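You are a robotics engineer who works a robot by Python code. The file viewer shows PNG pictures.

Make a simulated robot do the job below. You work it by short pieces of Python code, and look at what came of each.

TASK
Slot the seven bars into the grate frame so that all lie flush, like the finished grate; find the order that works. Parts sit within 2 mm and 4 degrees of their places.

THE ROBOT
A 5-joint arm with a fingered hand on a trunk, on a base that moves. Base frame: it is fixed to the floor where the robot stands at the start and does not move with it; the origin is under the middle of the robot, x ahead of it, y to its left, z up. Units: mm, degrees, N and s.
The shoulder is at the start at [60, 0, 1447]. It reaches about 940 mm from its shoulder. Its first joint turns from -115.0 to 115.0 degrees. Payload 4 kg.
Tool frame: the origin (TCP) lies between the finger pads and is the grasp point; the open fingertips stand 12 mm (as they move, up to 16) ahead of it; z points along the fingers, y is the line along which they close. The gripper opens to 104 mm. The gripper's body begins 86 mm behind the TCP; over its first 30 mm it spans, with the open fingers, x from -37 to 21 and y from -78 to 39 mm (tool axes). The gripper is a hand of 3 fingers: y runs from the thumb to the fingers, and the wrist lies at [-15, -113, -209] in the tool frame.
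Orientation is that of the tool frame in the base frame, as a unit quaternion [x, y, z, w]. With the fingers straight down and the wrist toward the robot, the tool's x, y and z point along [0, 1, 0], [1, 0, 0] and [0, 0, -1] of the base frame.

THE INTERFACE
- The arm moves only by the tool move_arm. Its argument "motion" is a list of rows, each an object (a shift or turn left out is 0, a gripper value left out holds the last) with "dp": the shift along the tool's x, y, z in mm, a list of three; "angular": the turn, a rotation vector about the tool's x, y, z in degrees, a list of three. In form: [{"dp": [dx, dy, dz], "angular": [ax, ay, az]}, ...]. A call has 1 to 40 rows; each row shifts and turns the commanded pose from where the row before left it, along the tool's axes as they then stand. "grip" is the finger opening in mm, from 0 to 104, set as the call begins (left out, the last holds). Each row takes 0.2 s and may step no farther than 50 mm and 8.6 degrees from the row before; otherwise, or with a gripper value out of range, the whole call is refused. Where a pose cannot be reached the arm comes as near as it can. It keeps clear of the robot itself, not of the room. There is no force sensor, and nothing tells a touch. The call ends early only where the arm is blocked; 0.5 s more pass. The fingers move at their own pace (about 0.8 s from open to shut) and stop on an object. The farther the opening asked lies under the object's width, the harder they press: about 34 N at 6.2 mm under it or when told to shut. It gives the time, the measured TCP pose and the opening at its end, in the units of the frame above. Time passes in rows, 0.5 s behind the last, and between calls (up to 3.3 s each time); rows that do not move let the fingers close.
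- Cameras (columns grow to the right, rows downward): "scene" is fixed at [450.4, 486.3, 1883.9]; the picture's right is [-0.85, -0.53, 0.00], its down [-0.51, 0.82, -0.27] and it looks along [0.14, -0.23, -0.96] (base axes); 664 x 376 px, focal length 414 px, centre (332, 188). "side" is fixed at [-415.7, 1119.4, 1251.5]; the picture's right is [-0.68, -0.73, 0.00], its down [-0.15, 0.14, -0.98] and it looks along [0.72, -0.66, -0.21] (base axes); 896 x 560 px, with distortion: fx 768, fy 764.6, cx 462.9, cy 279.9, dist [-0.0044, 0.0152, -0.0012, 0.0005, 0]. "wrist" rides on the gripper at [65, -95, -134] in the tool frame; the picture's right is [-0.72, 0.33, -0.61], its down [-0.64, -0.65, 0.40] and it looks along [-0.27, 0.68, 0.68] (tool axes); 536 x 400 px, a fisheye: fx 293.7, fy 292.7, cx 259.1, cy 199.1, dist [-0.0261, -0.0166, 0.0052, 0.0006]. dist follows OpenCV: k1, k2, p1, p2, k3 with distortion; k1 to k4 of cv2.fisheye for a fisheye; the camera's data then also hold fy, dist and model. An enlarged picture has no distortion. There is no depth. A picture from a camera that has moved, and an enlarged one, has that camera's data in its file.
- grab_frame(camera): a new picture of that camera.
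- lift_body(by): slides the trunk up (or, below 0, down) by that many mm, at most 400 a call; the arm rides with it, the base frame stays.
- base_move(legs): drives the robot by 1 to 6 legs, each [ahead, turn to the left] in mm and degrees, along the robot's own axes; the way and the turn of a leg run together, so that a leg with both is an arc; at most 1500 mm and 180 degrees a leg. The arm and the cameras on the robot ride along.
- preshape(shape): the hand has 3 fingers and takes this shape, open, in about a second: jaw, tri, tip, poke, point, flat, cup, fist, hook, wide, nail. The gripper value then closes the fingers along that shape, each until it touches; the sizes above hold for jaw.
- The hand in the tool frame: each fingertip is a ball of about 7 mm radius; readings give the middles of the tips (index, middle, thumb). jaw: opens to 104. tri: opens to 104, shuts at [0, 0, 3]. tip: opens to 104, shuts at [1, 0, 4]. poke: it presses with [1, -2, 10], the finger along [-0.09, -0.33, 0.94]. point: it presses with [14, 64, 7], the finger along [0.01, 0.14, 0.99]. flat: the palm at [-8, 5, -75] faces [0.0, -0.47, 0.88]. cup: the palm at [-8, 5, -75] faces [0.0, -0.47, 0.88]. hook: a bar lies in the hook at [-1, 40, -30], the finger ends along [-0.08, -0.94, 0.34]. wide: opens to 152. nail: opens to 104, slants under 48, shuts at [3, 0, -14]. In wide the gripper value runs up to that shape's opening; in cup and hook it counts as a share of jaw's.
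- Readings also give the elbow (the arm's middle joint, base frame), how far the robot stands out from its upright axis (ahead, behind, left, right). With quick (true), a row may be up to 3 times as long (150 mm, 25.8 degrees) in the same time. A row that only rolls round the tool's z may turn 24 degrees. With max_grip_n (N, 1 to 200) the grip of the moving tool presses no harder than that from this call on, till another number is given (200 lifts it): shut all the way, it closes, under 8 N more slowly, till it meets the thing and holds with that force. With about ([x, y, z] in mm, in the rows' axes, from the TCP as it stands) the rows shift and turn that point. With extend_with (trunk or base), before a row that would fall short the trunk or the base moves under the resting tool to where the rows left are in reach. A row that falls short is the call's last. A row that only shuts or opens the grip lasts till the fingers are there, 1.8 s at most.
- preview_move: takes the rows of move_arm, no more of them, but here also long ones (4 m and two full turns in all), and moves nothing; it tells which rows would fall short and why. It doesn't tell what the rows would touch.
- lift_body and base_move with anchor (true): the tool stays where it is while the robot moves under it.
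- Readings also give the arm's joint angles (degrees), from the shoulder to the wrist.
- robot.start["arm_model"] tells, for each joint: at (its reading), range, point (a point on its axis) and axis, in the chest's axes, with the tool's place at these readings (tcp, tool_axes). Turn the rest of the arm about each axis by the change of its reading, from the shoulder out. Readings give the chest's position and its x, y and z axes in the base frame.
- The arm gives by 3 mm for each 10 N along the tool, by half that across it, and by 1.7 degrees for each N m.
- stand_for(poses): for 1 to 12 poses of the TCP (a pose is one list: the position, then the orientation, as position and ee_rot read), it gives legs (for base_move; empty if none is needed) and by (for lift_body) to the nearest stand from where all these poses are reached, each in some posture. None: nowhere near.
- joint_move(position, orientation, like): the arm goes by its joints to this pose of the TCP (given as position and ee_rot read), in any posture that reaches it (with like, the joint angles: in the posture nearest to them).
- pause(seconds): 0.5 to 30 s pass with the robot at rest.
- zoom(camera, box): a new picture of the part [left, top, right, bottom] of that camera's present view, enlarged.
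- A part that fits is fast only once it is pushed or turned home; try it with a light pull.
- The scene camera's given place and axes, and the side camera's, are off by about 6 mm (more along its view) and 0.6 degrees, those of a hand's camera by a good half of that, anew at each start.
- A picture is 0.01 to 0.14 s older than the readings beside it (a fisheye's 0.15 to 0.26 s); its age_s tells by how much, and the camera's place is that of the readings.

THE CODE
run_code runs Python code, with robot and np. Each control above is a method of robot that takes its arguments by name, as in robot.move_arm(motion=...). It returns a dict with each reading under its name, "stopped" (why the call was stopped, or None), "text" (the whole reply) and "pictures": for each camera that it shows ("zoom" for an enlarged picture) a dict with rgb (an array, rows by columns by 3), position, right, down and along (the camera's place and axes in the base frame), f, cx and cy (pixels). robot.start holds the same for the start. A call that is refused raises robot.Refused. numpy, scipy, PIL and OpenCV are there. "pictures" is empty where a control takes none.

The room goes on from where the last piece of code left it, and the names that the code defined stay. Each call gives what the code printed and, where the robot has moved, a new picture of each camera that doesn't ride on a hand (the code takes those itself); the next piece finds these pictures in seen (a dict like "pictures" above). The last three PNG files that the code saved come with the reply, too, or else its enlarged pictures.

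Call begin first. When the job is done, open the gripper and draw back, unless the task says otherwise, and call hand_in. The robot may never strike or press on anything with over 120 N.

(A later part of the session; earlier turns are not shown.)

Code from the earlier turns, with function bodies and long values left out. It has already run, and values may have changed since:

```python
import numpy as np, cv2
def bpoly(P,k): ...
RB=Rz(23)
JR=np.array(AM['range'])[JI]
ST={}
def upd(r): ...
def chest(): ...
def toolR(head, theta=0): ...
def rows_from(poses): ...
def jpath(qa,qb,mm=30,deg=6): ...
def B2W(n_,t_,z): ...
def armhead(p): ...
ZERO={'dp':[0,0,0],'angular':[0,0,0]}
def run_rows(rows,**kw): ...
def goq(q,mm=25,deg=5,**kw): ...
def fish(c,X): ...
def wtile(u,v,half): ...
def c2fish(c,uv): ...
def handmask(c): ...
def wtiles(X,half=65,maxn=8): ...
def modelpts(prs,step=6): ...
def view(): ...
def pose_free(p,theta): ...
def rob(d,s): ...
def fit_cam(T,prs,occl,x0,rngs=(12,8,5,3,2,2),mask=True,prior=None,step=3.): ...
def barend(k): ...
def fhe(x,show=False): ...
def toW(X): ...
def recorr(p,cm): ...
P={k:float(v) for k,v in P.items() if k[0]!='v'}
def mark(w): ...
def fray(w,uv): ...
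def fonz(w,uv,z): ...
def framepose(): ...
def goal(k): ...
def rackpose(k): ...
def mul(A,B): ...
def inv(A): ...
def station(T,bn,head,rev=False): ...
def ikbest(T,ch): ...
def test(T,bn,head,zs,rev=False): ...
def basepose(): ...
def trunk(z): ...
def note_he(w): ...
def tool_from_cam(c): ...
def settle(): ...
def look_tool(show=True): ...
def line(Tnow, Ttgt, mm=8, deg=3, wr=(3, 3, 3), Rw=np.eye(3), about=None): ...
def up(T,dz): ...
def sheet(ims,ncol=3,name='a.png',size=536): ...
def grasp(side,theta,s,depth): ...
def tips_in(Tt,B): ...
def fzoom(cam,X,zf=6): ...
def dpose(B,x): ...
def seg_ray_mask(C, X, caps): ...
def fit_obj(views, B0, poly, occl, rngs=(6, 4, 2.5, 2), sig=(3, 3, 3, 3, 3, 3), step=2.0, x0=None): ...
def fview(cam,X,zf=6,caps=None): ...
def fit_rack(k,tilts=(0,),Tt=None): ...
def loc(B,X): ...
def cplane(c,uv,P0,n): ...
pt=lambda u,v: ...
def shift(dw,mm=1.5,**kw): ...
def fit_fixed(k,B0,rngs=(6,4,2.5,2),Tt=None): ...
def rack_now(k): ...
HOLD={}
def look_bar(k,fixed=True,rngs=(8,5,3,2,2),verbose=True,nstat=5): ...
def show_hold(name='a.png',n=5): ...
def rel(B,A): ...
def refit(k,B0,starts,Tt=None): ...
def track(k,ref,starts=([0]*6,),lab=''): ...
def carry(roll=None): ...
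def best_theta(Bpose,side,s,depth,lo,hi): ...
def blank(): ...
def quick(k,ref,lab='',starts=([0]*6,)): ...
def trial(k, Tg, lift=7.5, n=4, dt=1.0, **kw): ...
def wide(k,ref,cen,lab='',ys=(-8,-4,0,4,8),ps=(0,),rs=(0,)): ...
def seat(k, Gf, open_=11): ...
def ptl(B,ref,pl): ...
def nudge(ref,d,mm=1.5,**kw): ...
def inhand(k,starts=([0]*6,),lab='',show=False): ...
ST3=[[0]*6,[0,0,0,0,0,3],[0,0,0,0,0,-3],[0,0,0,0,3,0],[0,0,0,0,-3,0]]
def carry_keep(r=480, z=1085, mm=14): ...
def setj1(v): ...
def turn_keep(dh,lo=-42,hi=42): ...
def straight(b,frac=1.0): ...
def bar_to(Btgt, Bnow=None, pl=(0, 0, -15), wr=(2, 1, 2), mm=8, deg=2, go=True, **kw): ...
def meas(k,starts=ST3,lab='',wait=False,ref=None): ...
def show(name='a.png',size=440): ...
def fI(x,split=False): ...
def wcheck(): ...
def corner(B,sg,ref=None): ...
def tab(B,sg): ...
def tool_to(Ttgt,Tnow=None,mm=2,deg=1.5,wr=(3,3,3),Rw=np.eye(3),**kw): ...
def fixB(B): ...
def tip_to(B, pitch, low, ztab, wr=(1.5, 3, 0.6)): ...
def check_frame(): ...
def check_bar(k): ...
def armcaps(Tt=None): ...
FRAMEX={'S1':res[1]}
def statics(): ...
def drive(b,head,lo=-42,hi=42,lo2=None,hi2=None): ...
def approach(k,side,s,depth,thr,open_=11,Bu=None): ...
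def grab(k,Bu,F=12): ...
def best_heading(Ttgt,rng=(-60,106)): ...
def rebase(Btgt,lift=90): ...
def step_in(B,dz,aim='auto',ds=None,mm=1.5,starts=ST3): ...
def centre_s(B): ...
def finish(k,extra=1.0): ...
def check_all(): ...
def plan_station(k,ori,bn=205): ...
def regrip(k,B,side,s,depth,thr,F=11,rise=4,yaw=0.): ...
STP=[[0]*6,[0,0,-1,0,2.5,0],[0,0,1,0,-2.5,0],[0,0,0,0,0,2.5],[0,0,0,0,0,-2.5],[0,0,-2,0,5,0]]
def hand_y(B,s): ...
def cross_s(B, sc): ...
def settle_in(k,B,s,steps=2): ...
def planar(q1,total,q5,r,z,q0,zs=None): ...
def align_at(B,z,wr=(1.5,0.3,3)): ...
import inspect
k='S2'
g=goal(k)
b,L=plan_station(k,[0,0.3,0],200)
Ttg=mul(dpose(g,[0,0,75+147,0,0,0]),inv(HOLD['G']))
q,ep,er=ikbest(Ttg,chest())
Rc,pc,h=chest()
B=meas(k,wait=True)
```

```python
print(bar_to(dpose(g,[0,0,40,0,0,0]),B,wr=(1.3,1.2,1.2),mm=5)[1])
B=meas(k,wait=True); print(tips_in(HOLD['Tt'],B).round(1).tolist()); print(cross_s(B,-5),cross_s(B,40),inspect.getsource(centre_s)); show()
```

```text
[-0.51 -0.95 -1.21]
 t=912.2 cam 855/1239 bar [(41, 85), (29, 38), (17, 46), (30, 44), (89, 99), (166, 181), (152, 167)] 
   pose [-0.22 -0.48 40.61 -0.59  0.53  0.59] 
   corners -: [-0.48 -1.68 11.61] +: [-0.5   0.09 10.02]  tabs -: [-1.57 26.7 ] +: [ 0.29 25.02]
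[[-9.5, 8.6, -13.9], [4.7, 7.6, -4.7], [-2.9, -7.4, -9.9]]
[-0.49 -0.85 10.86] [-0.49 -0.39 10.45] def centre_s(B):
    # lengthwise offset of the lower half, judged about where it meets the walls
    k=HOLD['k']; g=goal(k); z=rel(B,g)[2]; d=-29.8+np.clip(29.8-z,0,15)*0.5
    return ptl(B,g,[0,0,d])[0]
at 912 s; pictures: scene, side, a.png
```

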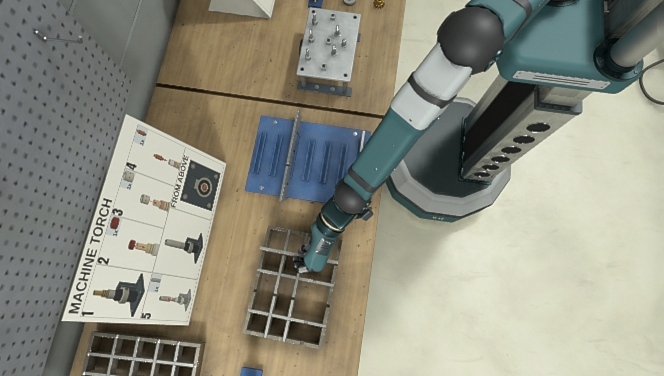

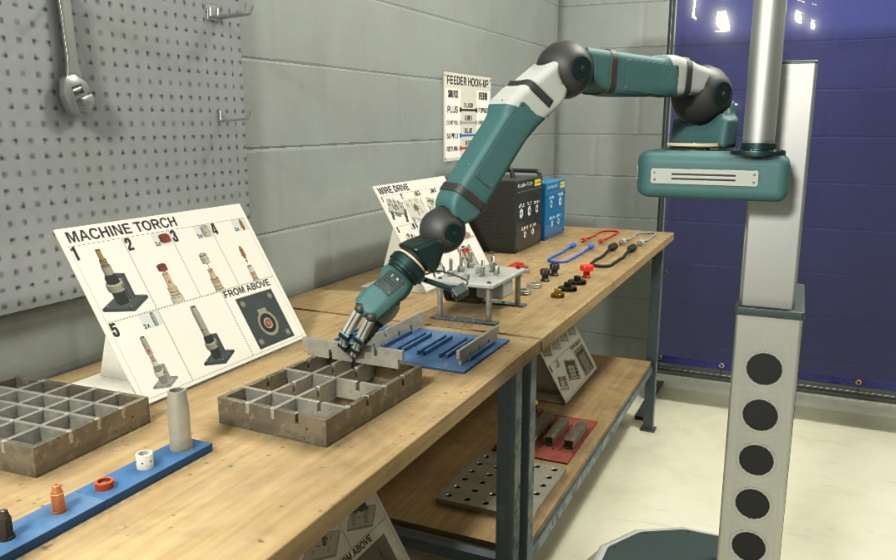

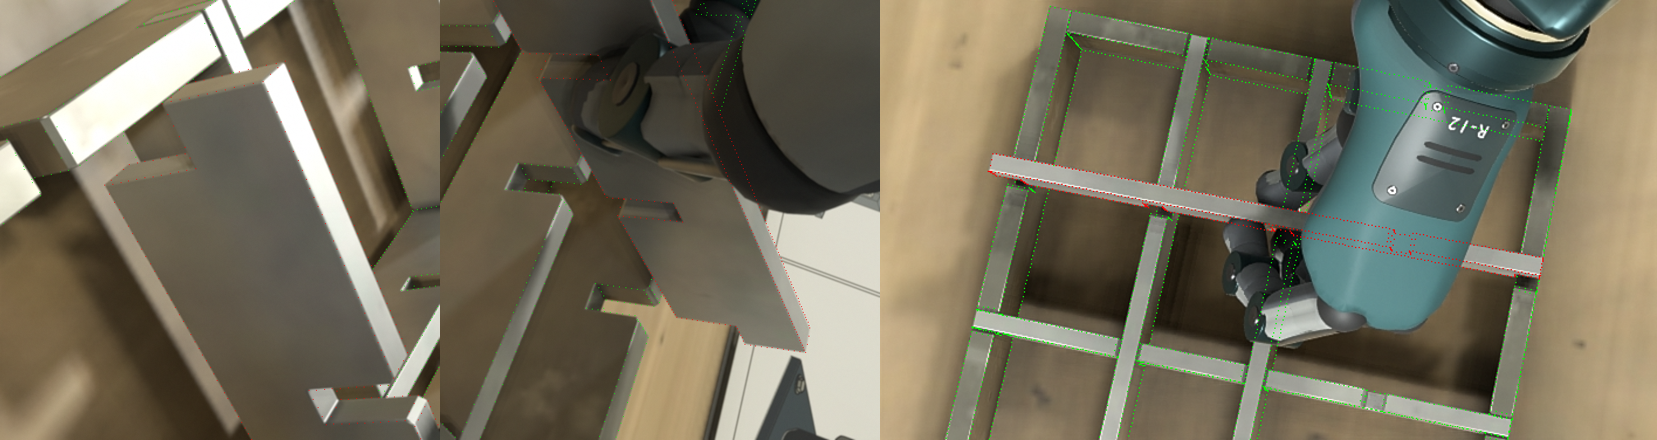

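```python
B=step_in(B,-8,'mid'); print(cross_s(B,-5),cross_s(B,40))
B=step_in(B,-5,'mid',starts=STP); print(cross_s(B,-5),cross_s(B,40)); print(tips_in(HOLD['Tt'],B).round(1).tolist()); show()
```

```text
-> ds 0.49 dy 0.64 dz -8.00 (mid)
 t=914.6 cam 824/1167 bar [(53, 82), (31, 38), (29, 39), (26, 42), (91, 99), (150, 180), (137, 166)] 
   pose [ 0.04 -0.19 32.   -0.83  0.53  0.66] 
   corners -: [-0.22 -1.6   3.01] +: [-0.24  0.37  1.4 ]  tabs -: [-1.44 18.1 ] +: [ 0.64 16.41]
[-0.23 -0.67  2.25] [-0.24 -0.16  1.83]
  -> ds 0.23 dy 0.40 dz -5.00 (mid)
 t=916.5 cam 823/1150 bar [(51, 78), (10, 35), (32, 42), (25, 43), (49, 94), (114, 140), (116, 144)] 
   pose [ 0.83  0.9  27.23 -1.27 -0.01  0.1 ] 
   corners -: [ 0.84  0.09 -2.58] +: [ 0.84  0.39 -2.56]  tabs -: [ 0.41 12.47] +: [ 0.74 12.49]
[ 0.84  0.23 -2.57] [ 0.84  0.31 -2.56]
[[-9.8, 8.1, -13.3], [4.5, 7.2, -4.1], [-3.1, -7.8, -9.4]]
at 917 s; pictures: scene, side, a.png
```

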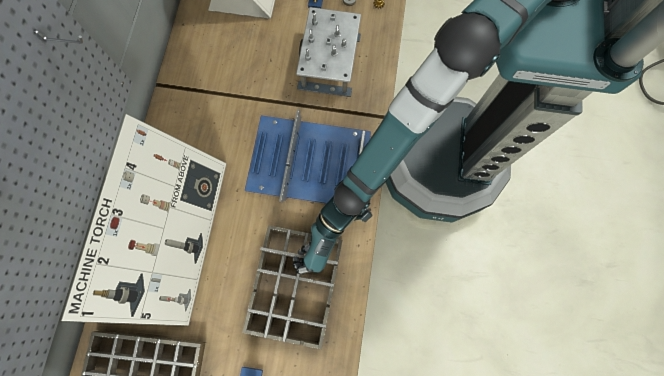

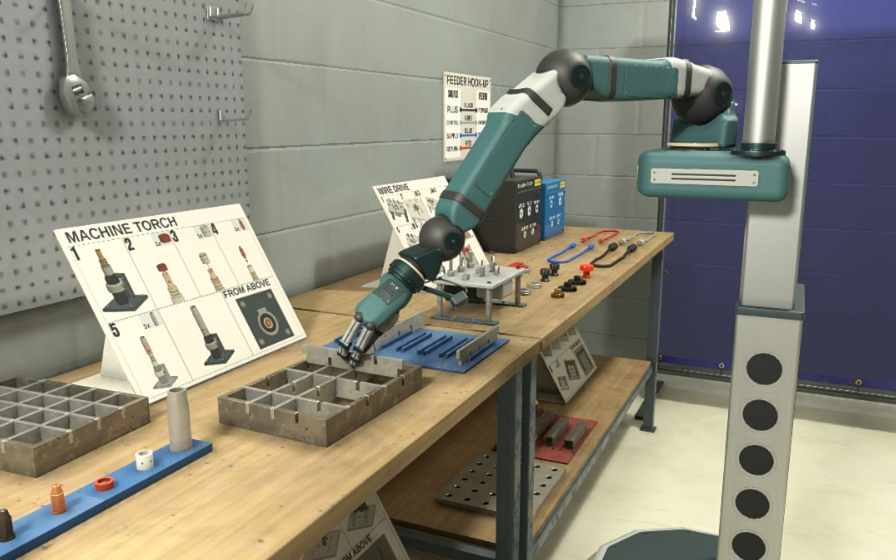

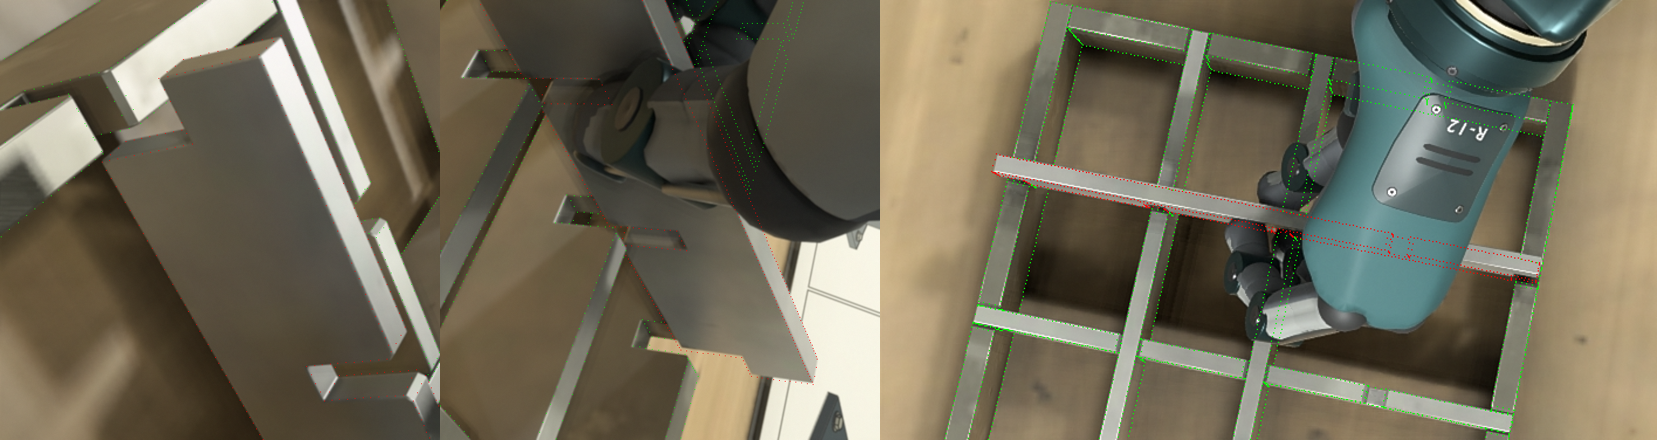

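```python
B=meas(k,wait=True,starts=[[0,0,0,0,0,1.5],[0,0,0,0,0,-1.5]]+STP); print(cross_s(B,-5),cross_s(B,40)); wcheck(); show()
```

```text
t=917.0 cam 821/1141 bar [(41, 80), (32, 37), (27, 45), (18, 44), (89, 98), (149, 171), (137, 158)] 
   pose [ 0.42 -0.1  26.96 -0.24 -0.22  0.72] 
   corners -: [ 0.54 -1.31 -3.16] +: [ 0.53  0.86 -2.51]  tabs -: [-1.3  11.87] +: [ 0.98 12.56]
[ 0.53 -0.29 -2.86] [ 0.53  0.28 -2.69]
   wrist-only diff [-0.01  0.05 -0.04 -0.03  0.03  0.03] tips [[-9.3, 8.5, -13.8], [5.0, 7.5, -4.7], [-2.8, -7.4, -9.7]]
at 917 s; pictures: scene, side, a.png
```

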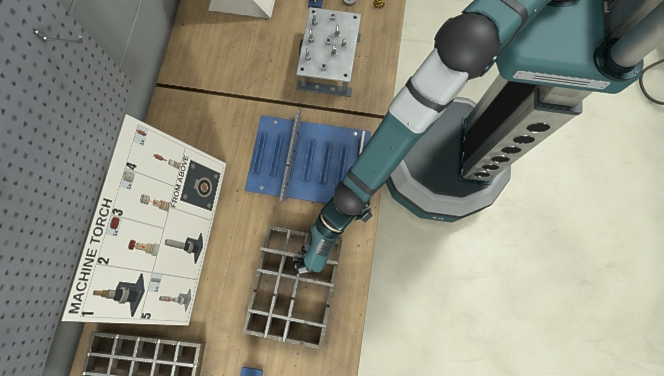

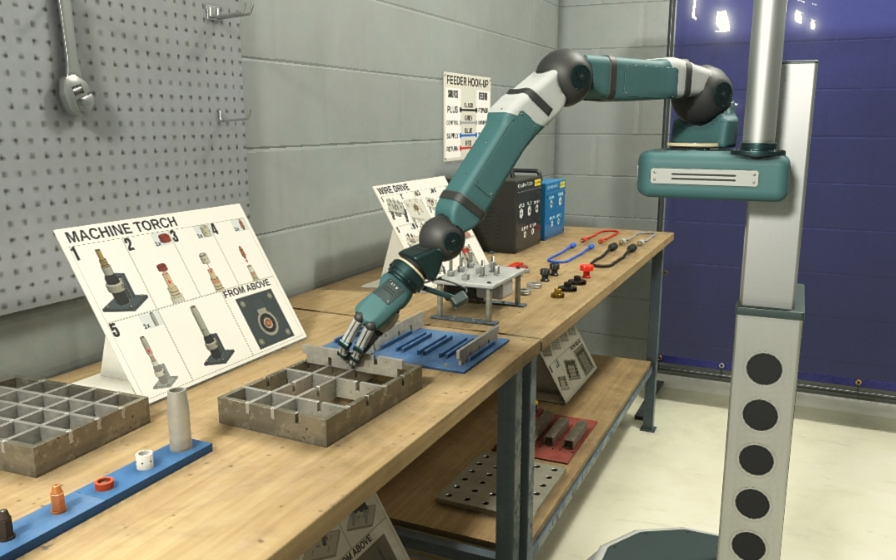

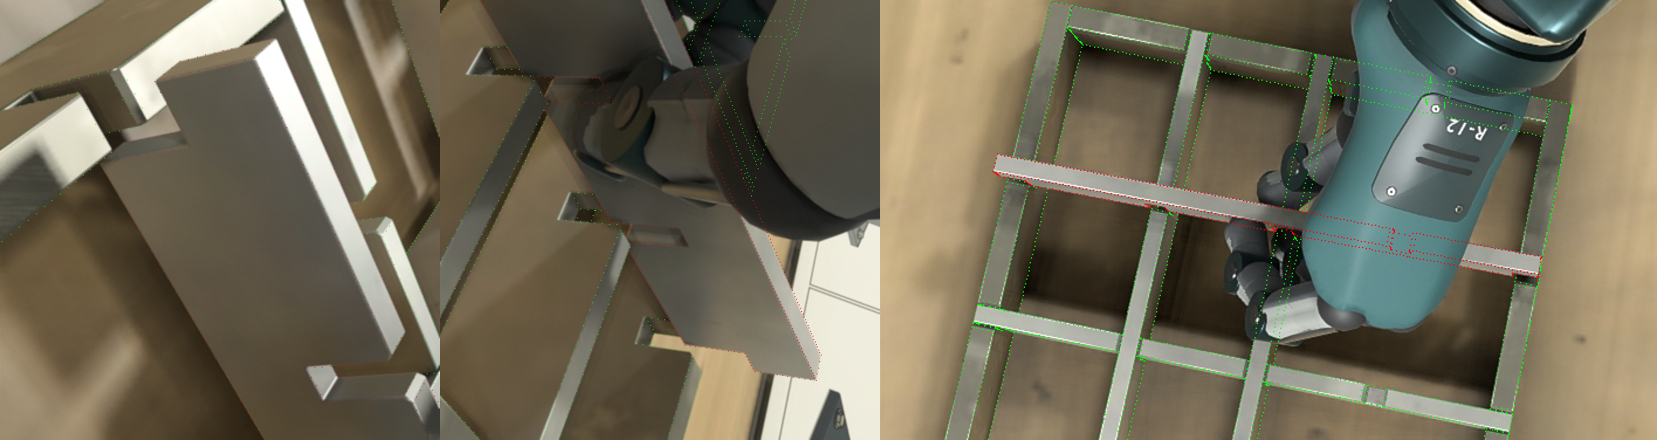

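```python
B=align_at(B,23.5,wr=(1.0,0.5,3)); print(cross_s(B,-5),cross_s(B,40)); print(tips_in(HOLD['Tt'],B).round(1).tolist()); show()
```

```text
residual [0.08 0.52 0.02]
 t=918.4 cam 771/1046 bar [(43, 84), (31, 36), (25, 37), (20, 42), (90, 99), (131, 158), (126, 145)] 
   pose [ 0.91  0.05 22.81 -0.46  1.74  0.06] 
   corners -: [ 0.04 -0.28 -4.35] +: [-0.04 -0.11 -9.59]  tabs -: [-0.16 10.84] +: [0.02 5.31]
[ 0.01 -0.2  -6.82] [-0.01 -0.15 -8.19]
[[-9.4, 8.7, -13.9], [4.8, 7.6, -4.6], [-3.0, -7.3, -9.8]]
at 918 s; pictures: scene, side, a.png
```

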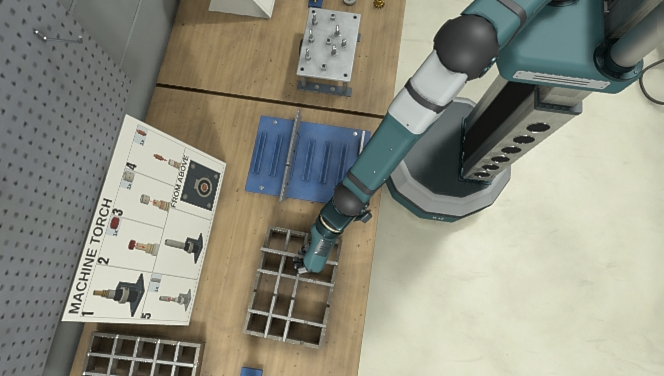

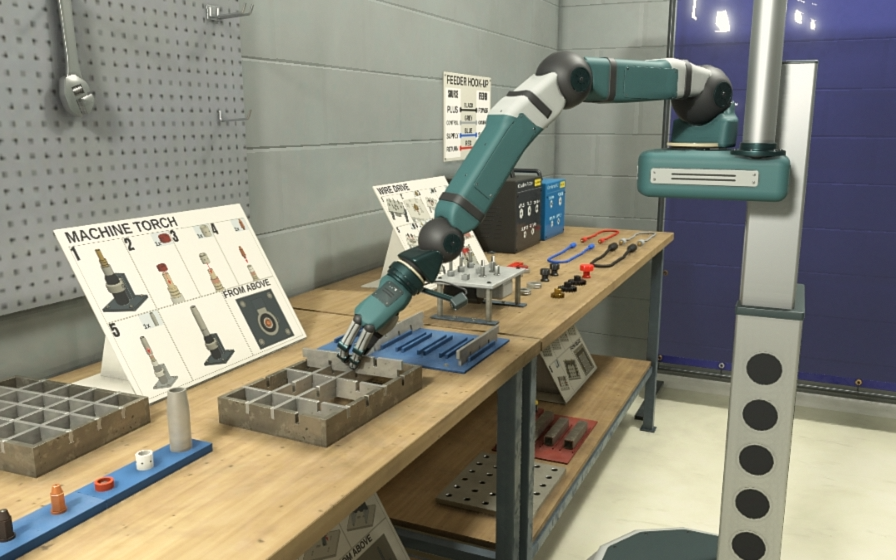

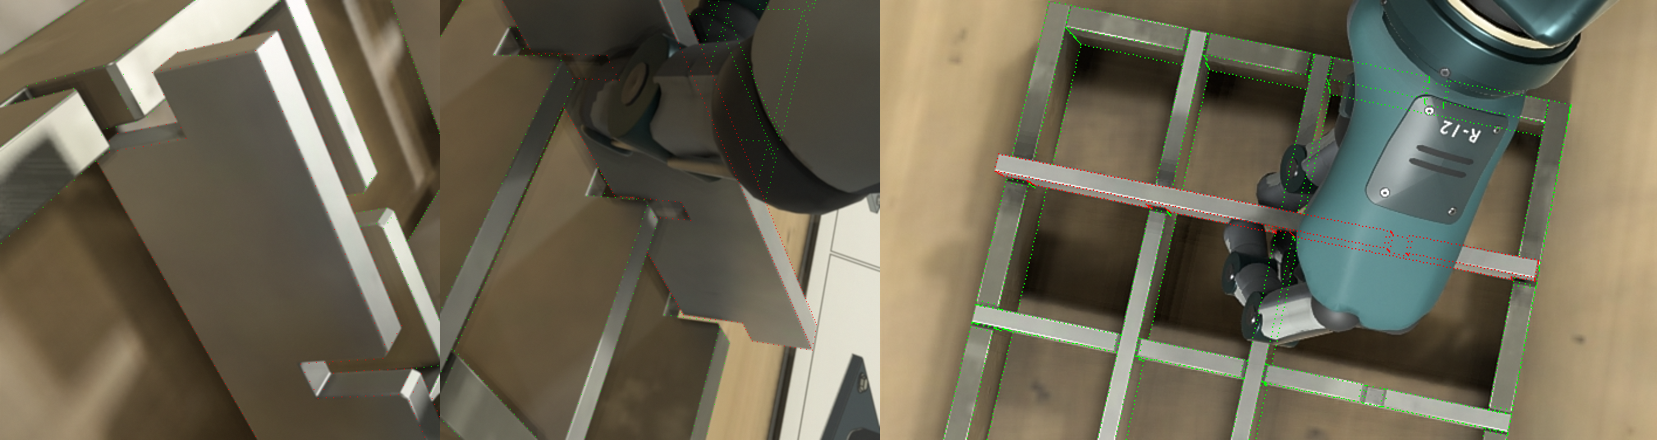

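```python
B=step_in(B,-3.5,'mid',ds=0,mm=1.2,starts=STP); print(cross_s(B,-5),cross_s(B,40)); print(tips_in(HOLD['Tt'],B).round(1).tolist(),ST['r']['fingertips']); print(tips_in(HOLD['Tt'],g).round(1).tolist()); show()
```

```text
-> ds 0.00 dy 0.07 dz -3.50 (mid)
 t=919.8 cam 691/1021 bar [(41, 77), (33, 37), (27, 37), (26, 47), (88, 94), (125, 151), (122, 141)] 
   pose [-0.05  0.26 21.67 -0.3   2.03  0.41] 
   corners -: [-1.05 -0.51 -5.05] +: [ -1.16   0.7  -11.17]  tabs -: [-0.46 10.15] +: [0.82 3.71]
[-1.11  0.06 -7.93] [-1.13  0.38 -9.53]
[[-9.9, 7.1, -13.5], [4.8, 7.8, -4.6], [-2.5, -7.2, -9.1]] [[9.1, 6.0, 3.1], [-8.0, 7.2, 3.6], [0.0, -8.0, 2.7]]
[[-10.5, 7.3, 8.5], [4.5, 8.0, 16.9], [-2.8, -7.0, 12.7]]
at 920 s; pictures: scene, side, a.png
```

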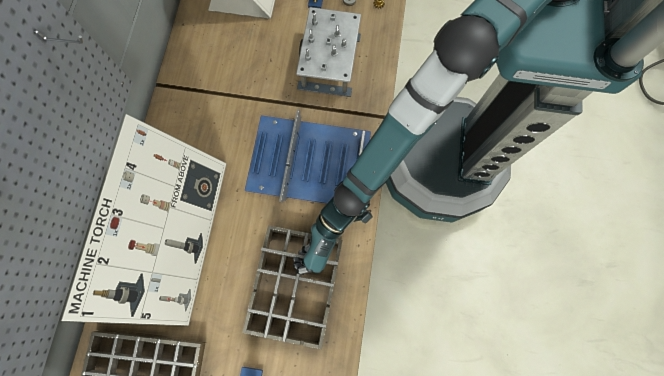

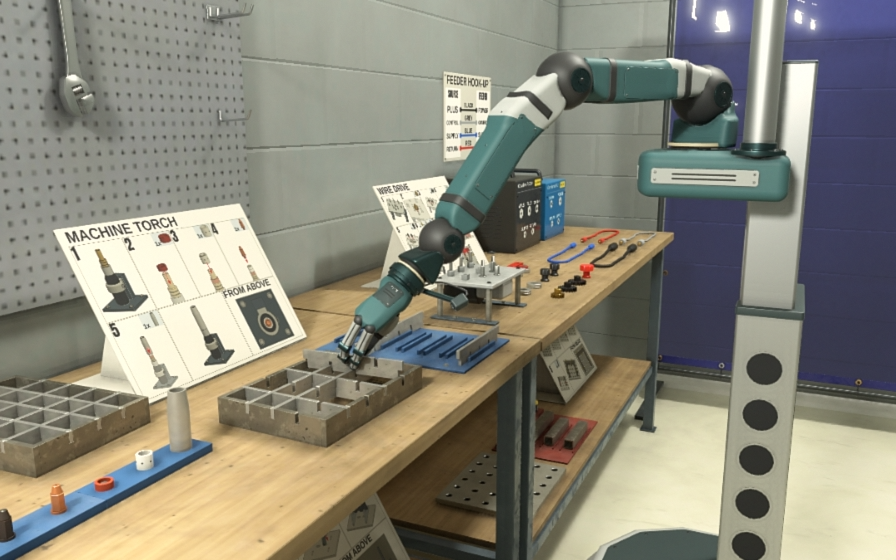

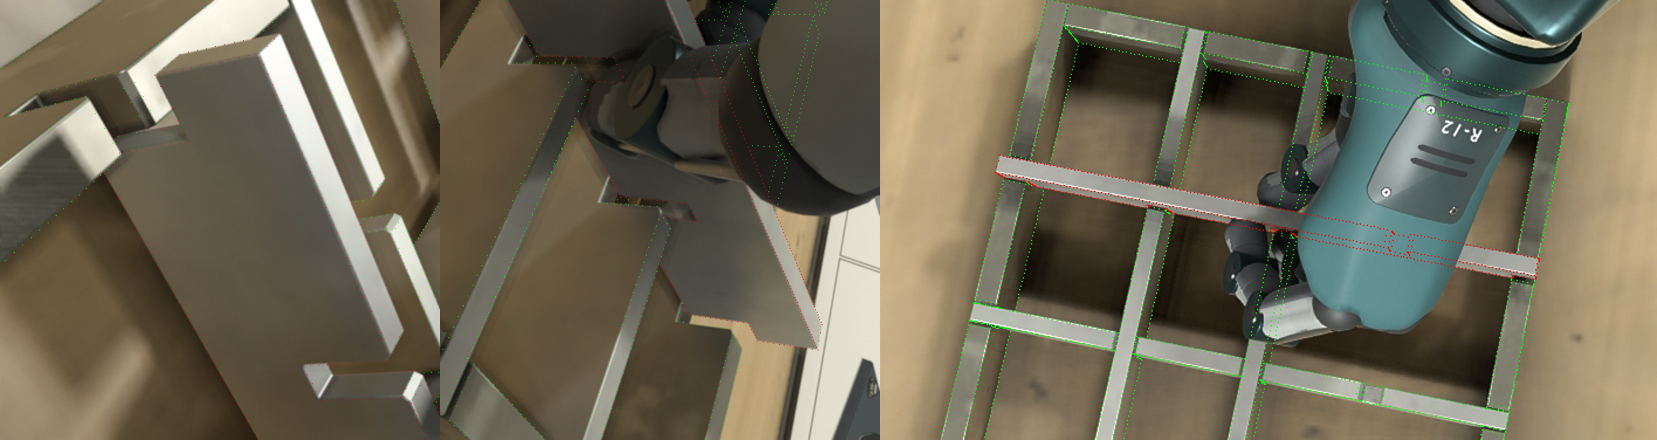

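```python
nudge(g,[0.6,-0.15,1.6],mm=1); B=meas(k,wait=True,starts=STP); print(cross_s(B,-5),cross_s(B,40)); print(tips_in(HOLD['Tt'],B).round(1).tolist(),ST['r']['fingertips']); print(tips_in(HOLD['Tt'],g).round(1).tolist()); print(bpoly(P,k).round(1).tolist())
```

```text
t=920.9 cam 696/1039 bar [(41, 80), (32, 39), (25, 42), (22, 46), (93, 100), (134, 155), (127, 144)] 
   pose [-0.5  -0.52 21.86  0.85  0.1   0.09] 
   corners -: [-0.55 -0.22 -7.78] +: [-0.55  0.05 -8.09]  tabs -: [-0.44  7.27] +: [-0.17  6.95]
[-0.55 -0.09 -7.93] [-0.55 -0.02 -8.  ]
[[-9.0, 7.7, -13.8], [4.5, 8.0, -4.8], [-2.8, -7.1, -8.8]] [[8.2, 6.6, 4.4], [-8.0, 7.2, 3.6], [0.0, -8.0, 2.7]]
[[-9.5, 7.4, 8.1], [4.0, 7.5, 17.1], [-3.3, -7.5, 13.0]]
[[-95.0, 0.0], [-51.6, 0.0], [-50.4, -1.2], [-50.4, -14.8], [-43.6, -14.8], [-43.6, -1.2], [-42.4, 0.0], [95.0, 0.0], [95.0, -14.8], [86.4, -14.8], [86.4, -29.8], [43.4, -29.8], [43.4, -14.8], [36.6, -14.8], [36.6, -29.8], [-1.6, -29.8], [-1.6, -14.8], [-8.4, -14.8], [-8.4, -29.8], [-86.4, -29.8], [-86.4, -14.8], [-95.0, -14.8]]
at 921 s; pictures: scene, side, 2206_zoom.png, 2207_zoom.png, 2208_zoom.png
```

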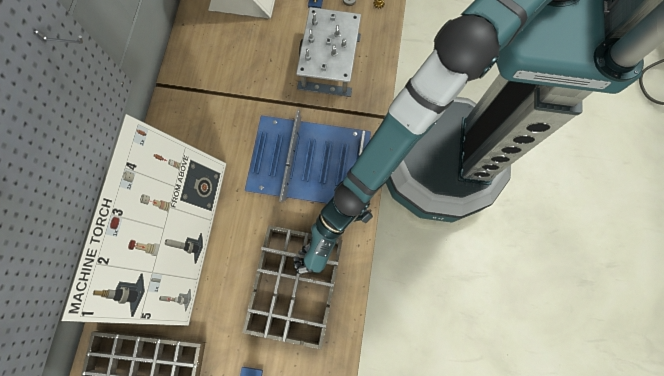

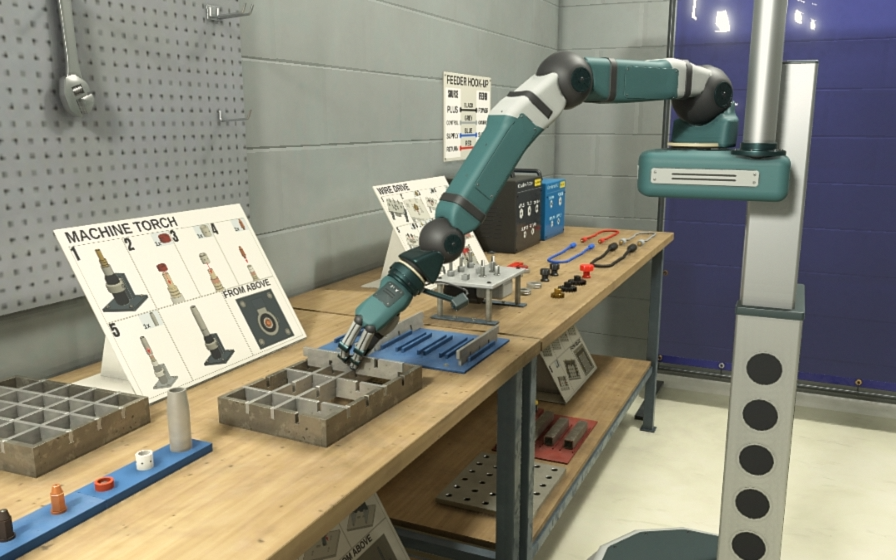

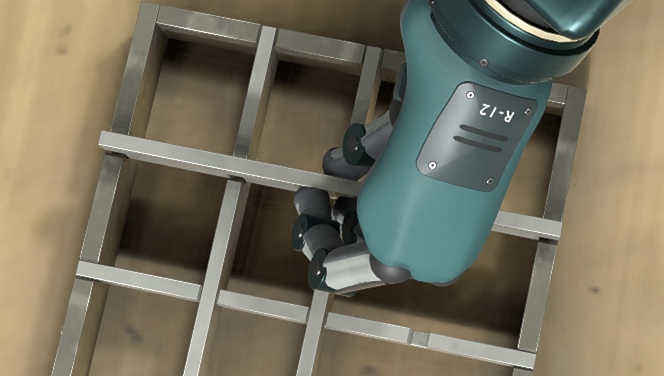

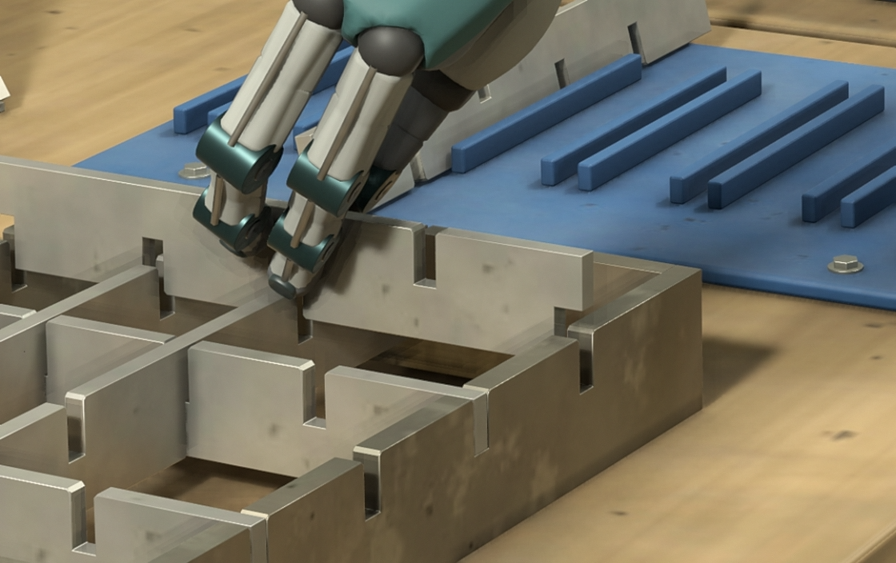

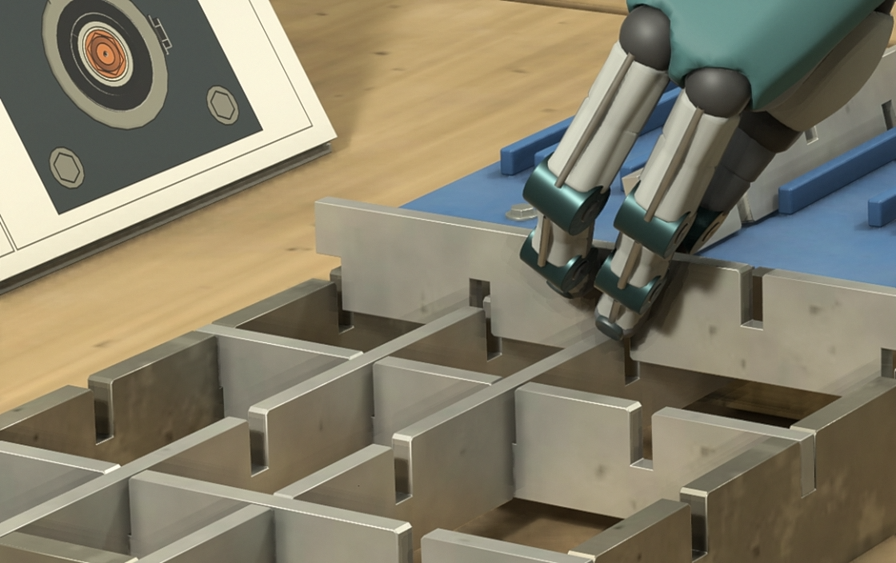

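```python
print({j:FRAMEX[j].round(2) for j in FRAMEX})
for j in ('L1','L2'):
    Bj=dpose(goal(j),FRAMEX[j]); sj=goal(j)[0].T@(g[1]-goal(j)[1]); print(j,'at crossing',ptl(Bj,g,[sj[0],0,-15]))
nudge(g,[0.5,0.2,0.3],mm=1); B=meas(k,wait=True,starts=STP); print(cross_s(B,-5),cross_s(B,40)); wcheck()
```

```text
{'S1': array([ 0.08,  0.09, -0.16, -1.34, -0.  , -0.06]), 'L1': array([ 0.04, -0.06, -0.15,  0.41, -0.01, -0.08]), 'S3': array([ 0.01,  0.08, -0.16, -0.22, -0.  , -0.03]), 'L2': array([-0.12, -0.01, -0.11,  0.26,  0.01,  0.04])}
L1 at crossing [ -5.06  -0.05 -15.14]
L2 at crossing [ 40.11   0.12 -15.13]
 t=921.8 cam 708/1022 bar [(42, 80), (33, 40), (28, 40), (22, 45), (94, 100), (130, 152), (116, 146)] 
   pose [-0.29 -0.49 22.09  0.29 -0.12 -0.83] 
   corners -: [-0.22  0.91 -7.89] +: [-0.24 -1.58 -7.53]  tabs -: [0.9  7.15] +: [-1.72  7.53]
[-0.23 -0.26 -7.72] [-0.23 -0.91 -7.62]
   wrist-only diff [ 0.01  0.04 -0.04  0.02  0.06  0.06] tips [[-9.0, 7.7, -13.7], [4.5, 8.1, -4.8], [-1.9, -7.8, -8.3]]
at 922 s; pictures: scene, side, 2221_zoom.png, 2222_zoom.png, 2223_zoom.png
```

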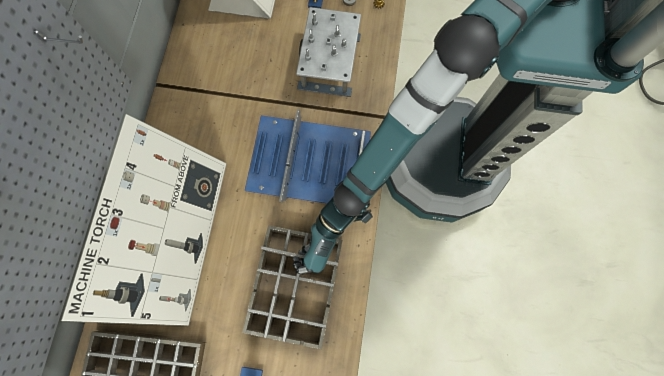

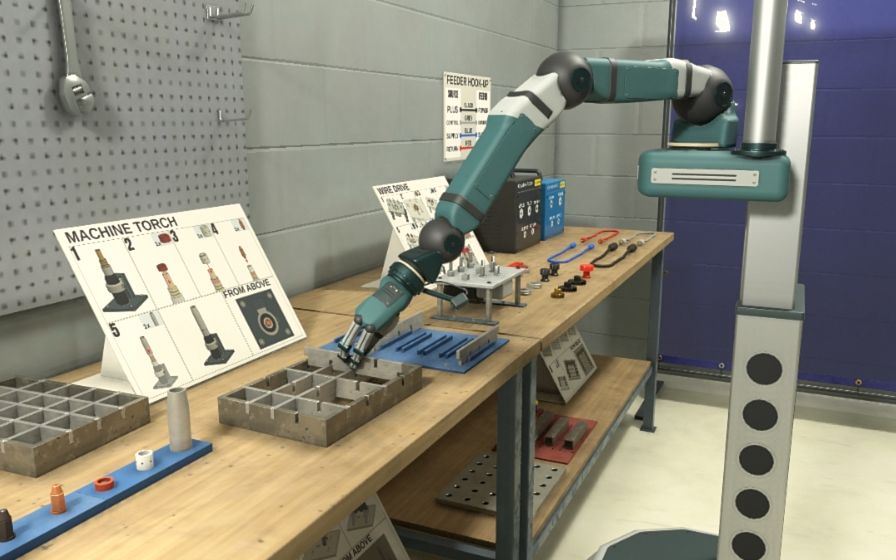

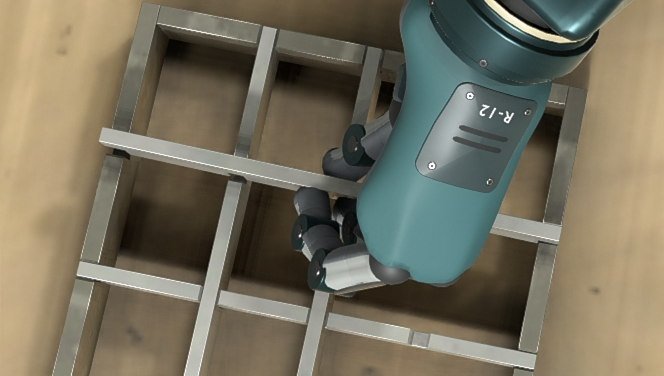

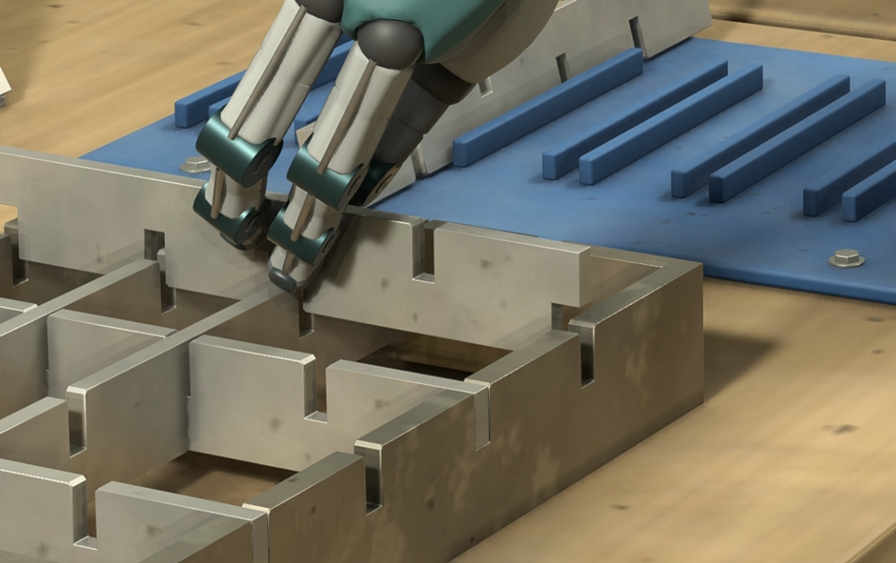

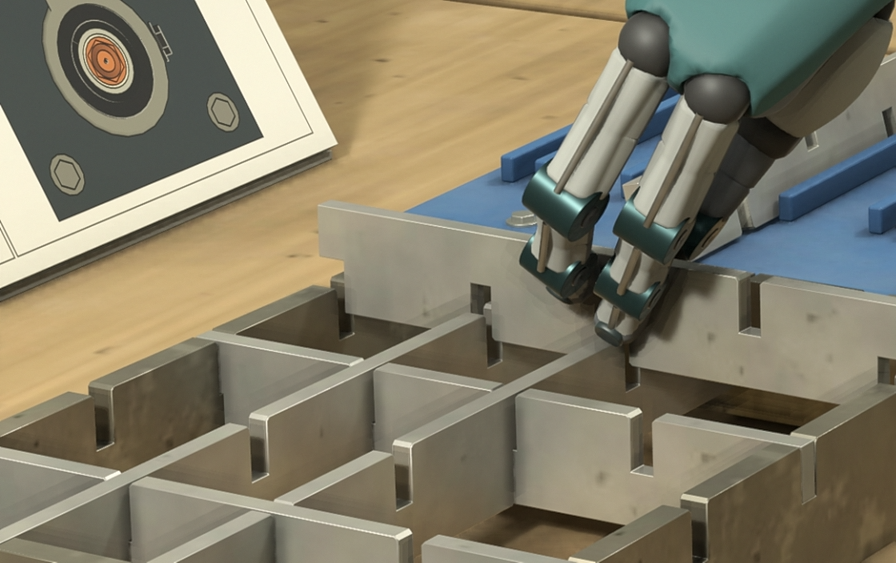

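```python
def ok_drop(B,ty=1.0,ts=0.33):
    a,b_=tab(B,-1),tab(B,1); cs=cross_s(B,-5)[0]
    return abs(a[1])<ty and abs(b_[1])<ty and abs(cs)<ts
for it in range(4):
    if ok_drop(B): break
    r_=rel(B,g)
    er=bar_to(dpose(g,[0,0,22.2,0,0,0]),B,pl=(0,0,-24),wr=(1.0,0.8,3),mm=2,deg=0.6)[1]; print('res',er)
    B=meas(k,wait=True,starts=STP+[[0,0,0,0,0,1.2],[0,0,0,0,0,-1.2]]); print(cross_s(B,-5),cross_s(B,40))
print(ok_drop(B))
if ok_drop(B):
    run_rows([ZERO]*3,grip=9); upd(robot.pause(seconds=0.5))
    fixB(dpose(g,[0,0,8,0,0,0])); B=meas(k,starts=[[0,0,-8,0,0,0],[0,0,7,0,0,0],[0,0,0,0,0,0],[0,0,0,0,3,0],[0,0,0,0,-3,0]]); show()
```

```text
res [-0.29 -0.7  -0.06]
 t=923.0 cam 668/1011 bar [(43, 84), (27, 39), (27, 40), (19, 47), (88, 97), (126, 153), (124, 149)] 
   pose [ 0.07 -0.15 22.57 -0.6  -0.44 -0.45] 
   corners -: [ 0.31  0.22 -7.9 ] +: [ 0.29 -1.15 -6.56]  tabs -: [0.41 7.11] +: [-1.03  8.52]
[ 0.3  -0.43 -7.27] [ 0.3  -0.78 -6.92]
res [-0.41 -0.98 -0.09]
 t=924.1 cam 695/1018 bar [(39, 75), (31, 38), (25, 39), (24, 47), (86, 95), (132, 153), (122, 146)] 
   pose [-0.32  0.48 22.55 -0.49 -1.41  0.16] 
   corners -: [ 0.44 -0.03 -9.36] +: [ 0.39  0.47 -5.11]  tabs -: [0.09 5.57] +: [ 0.61 10.05]
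[ 0.41  0.21 -7.36] [ 0.4   0.34 -6.25]
res [-0.46 -1.1  -0.1 ]
 t=925.4 cam 705/1030 bar [(41, 78), (33, 38), (28, 41), (20, 48), (87, 97), (127, 153), (115, 145)] 
   pose [-0.16  0.65 22.43 -0.92 -1.31  0.27] 
   corners -: [ 0.55 -0.24 -9.33] +: [ 0.5   0.59 -5.38]  tabs -: [-0.02  5.6 ] +: [0.86 9.77]
[ 0.52  0.15 -7.47] [ 0.51  0.37 -6.44]
res [-0.47 -1.12 -0.1 ]
 t=926.9 cam 711/1044 bar [(38, 77), (32, 39), (26, 38), (24, 45), (92, 96), (121, 152), (114, 145)] 
   pose [-0.25  0.72 22.06 -0.42 -0.89  0.41] 
   corners -: [ 0.22 -0.12 -9.07] +: [ 0.19  1.12 -6.4 ]  tabs -: [-0.05  5.91] +: [1.27 8.72]
[ 0.21  0.46 -7.81] [ 0.2   0.79 -7.12]
False
at 927 s; pictures: scene, side, 2278_zoom.png, 2279_zoom.png, 2280_zoom.png
```

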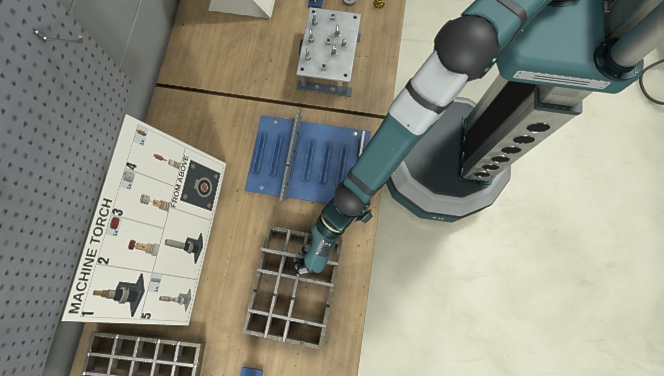

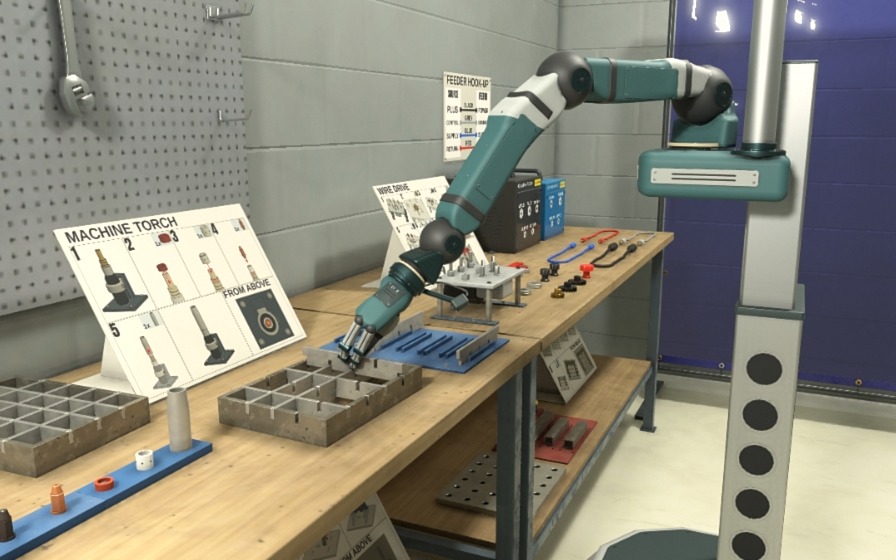

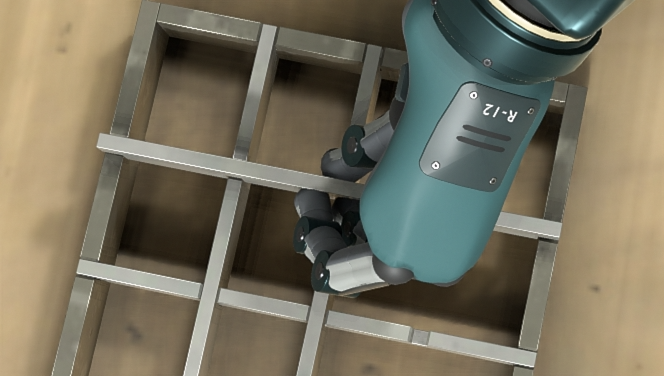

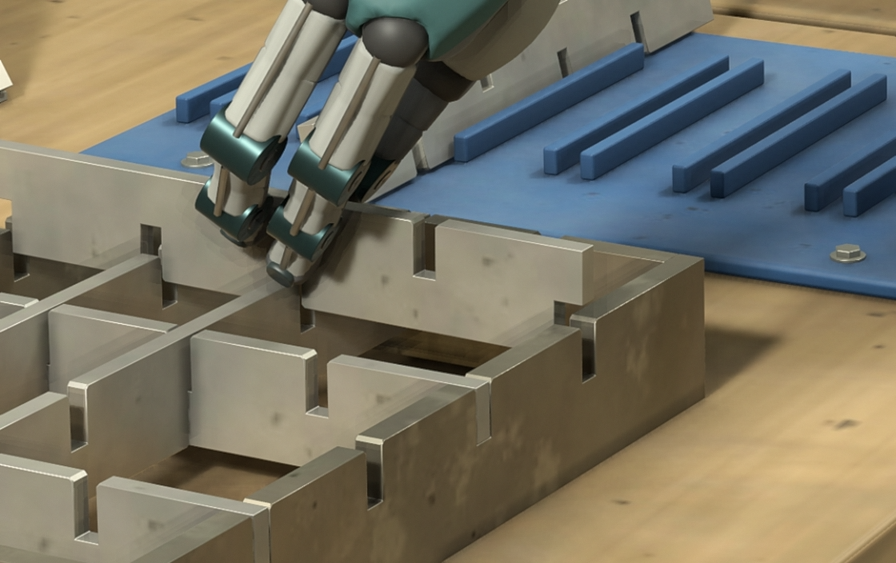

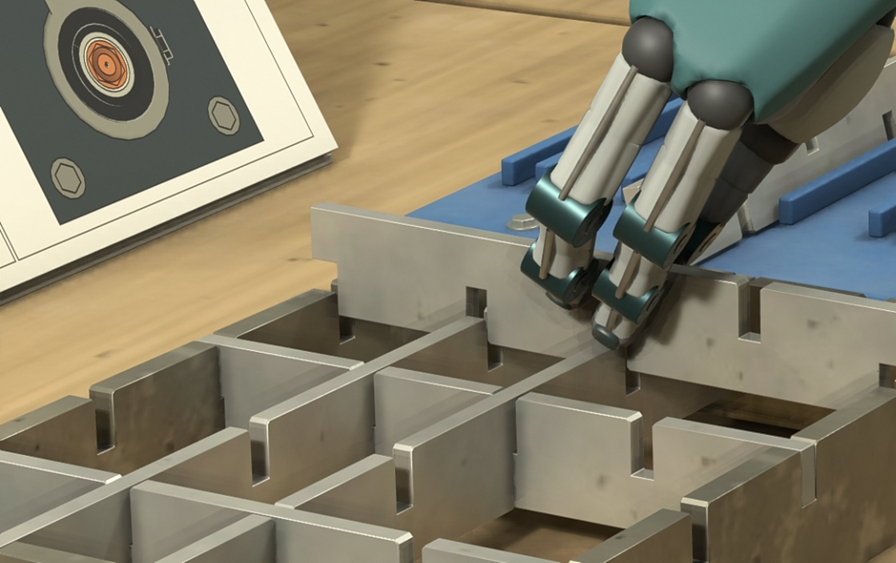

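```python
nudge(g,[-0.1,-0.6,0],mm=1)
B=meas(k,wait=True,starts=STP+[[0,0,0,0,0,1.2],[0,0,0,0,0,-1.2]]); print(cross_s(B,-5),cross_s(B,40))
print(ok_drop(B,1.1,0.4))
if ok_drop(B,1.1,0.4):
    run_rows([ZERO]*3,grip=9); upd(robot.pause(seconds=0.5))
    fixB(dpose(g,[0,0,8,0,0,0])); B=meas(k,starts=[[0,0,-8,0,0,0],[0,0,7,0,0,0],[0,0,0,0,0,0],[0,0,0,0,3,0],[0,0,0,0,-3,0]]); show()
```

```text
t=927.6 cam 719/1061 bar [(36, 78), (19, 40), (27, 40), (24, 48), (90, 96), (126, 151), (121, 143)] 
   pose [-0.57  0.66 22.1  -0.02 -1.45  0.23] 
   corners -: [ 0.21  0.31 -9.88] +: [ 0.15  1.   -5.5 ]  tabs -: [0.3  5.05] +: [1.02 9.66]
[ 0.19  0.63 -7.82] [ 0.17  0.81 -6.68]
True
 t=929.7 cam 684/989 bar [(9, 15), (18, 30), (1, 4), (9, 13), (29, 83), (91, 107), (81, 114)] 
   pose [-0.37  1.02 15.73 -1.37  0.44  0.98] 
   corners -: [ -0.58  -1.16 -13.37] +: [ -0.61   1.78 -14.75]  tabs -: [-0.88  1.71] +: [2.22 0.26]
at 930 s; pictures: scene, side, a.png
```

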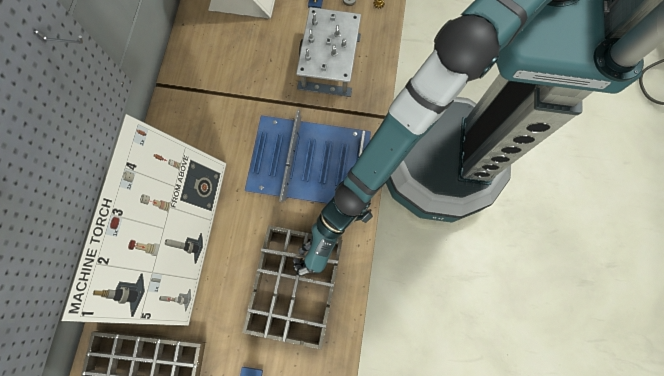

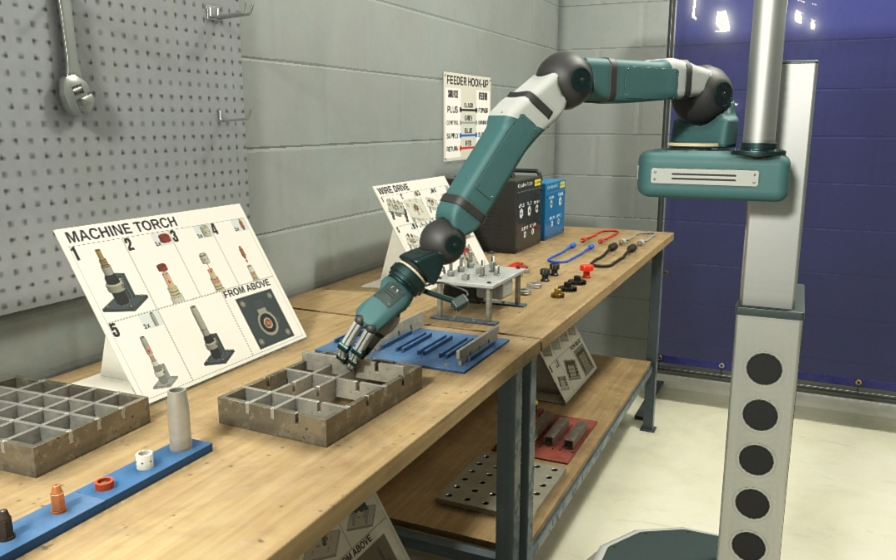

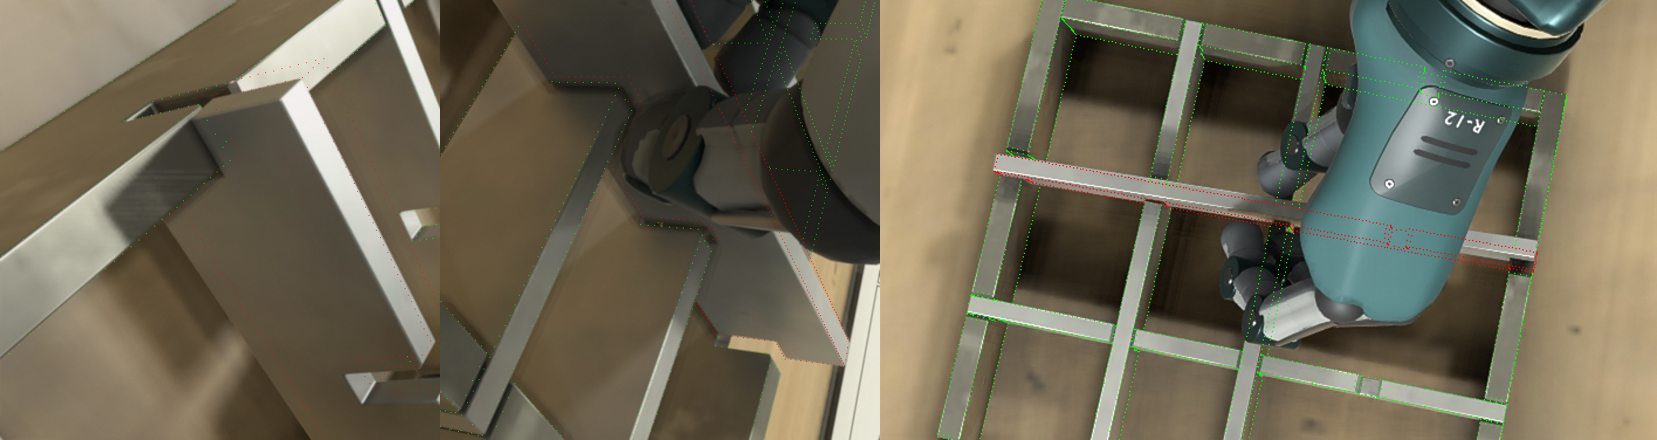

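```python
fixB(dpose(g,[0,0,14.8,0,0,0])); B=meas(k,starts=[[0,y,0,0,0,a] for a in (2.5,1.7,3.4) for y in (-1.2,0,-2.5)]); show(); print(tips_in(HOLD['Tt'],B).round(1).tolist())
```

```text
t=929.7 cam 669/981 bar [(40, 71), (28, 38), (24, 36), (25, 50), (91, 95), (114, 137), (105, 129)] 
   pose [ 0.23 -0.95 15.14 -0.17 -0.01  2.18] 
   corners -: [  0.3   -4.33 -14.66] +: [  0.17   2.24 -14.65]  tabs -: [-4.46  0.39] +: [2.46 0.4 ]
[[-9.1, 15.2, -6.5], [4.4, 14.7, 2.6], [-3.3, -11.2, -2.0]]
at 930 s; pictures: a.png
```

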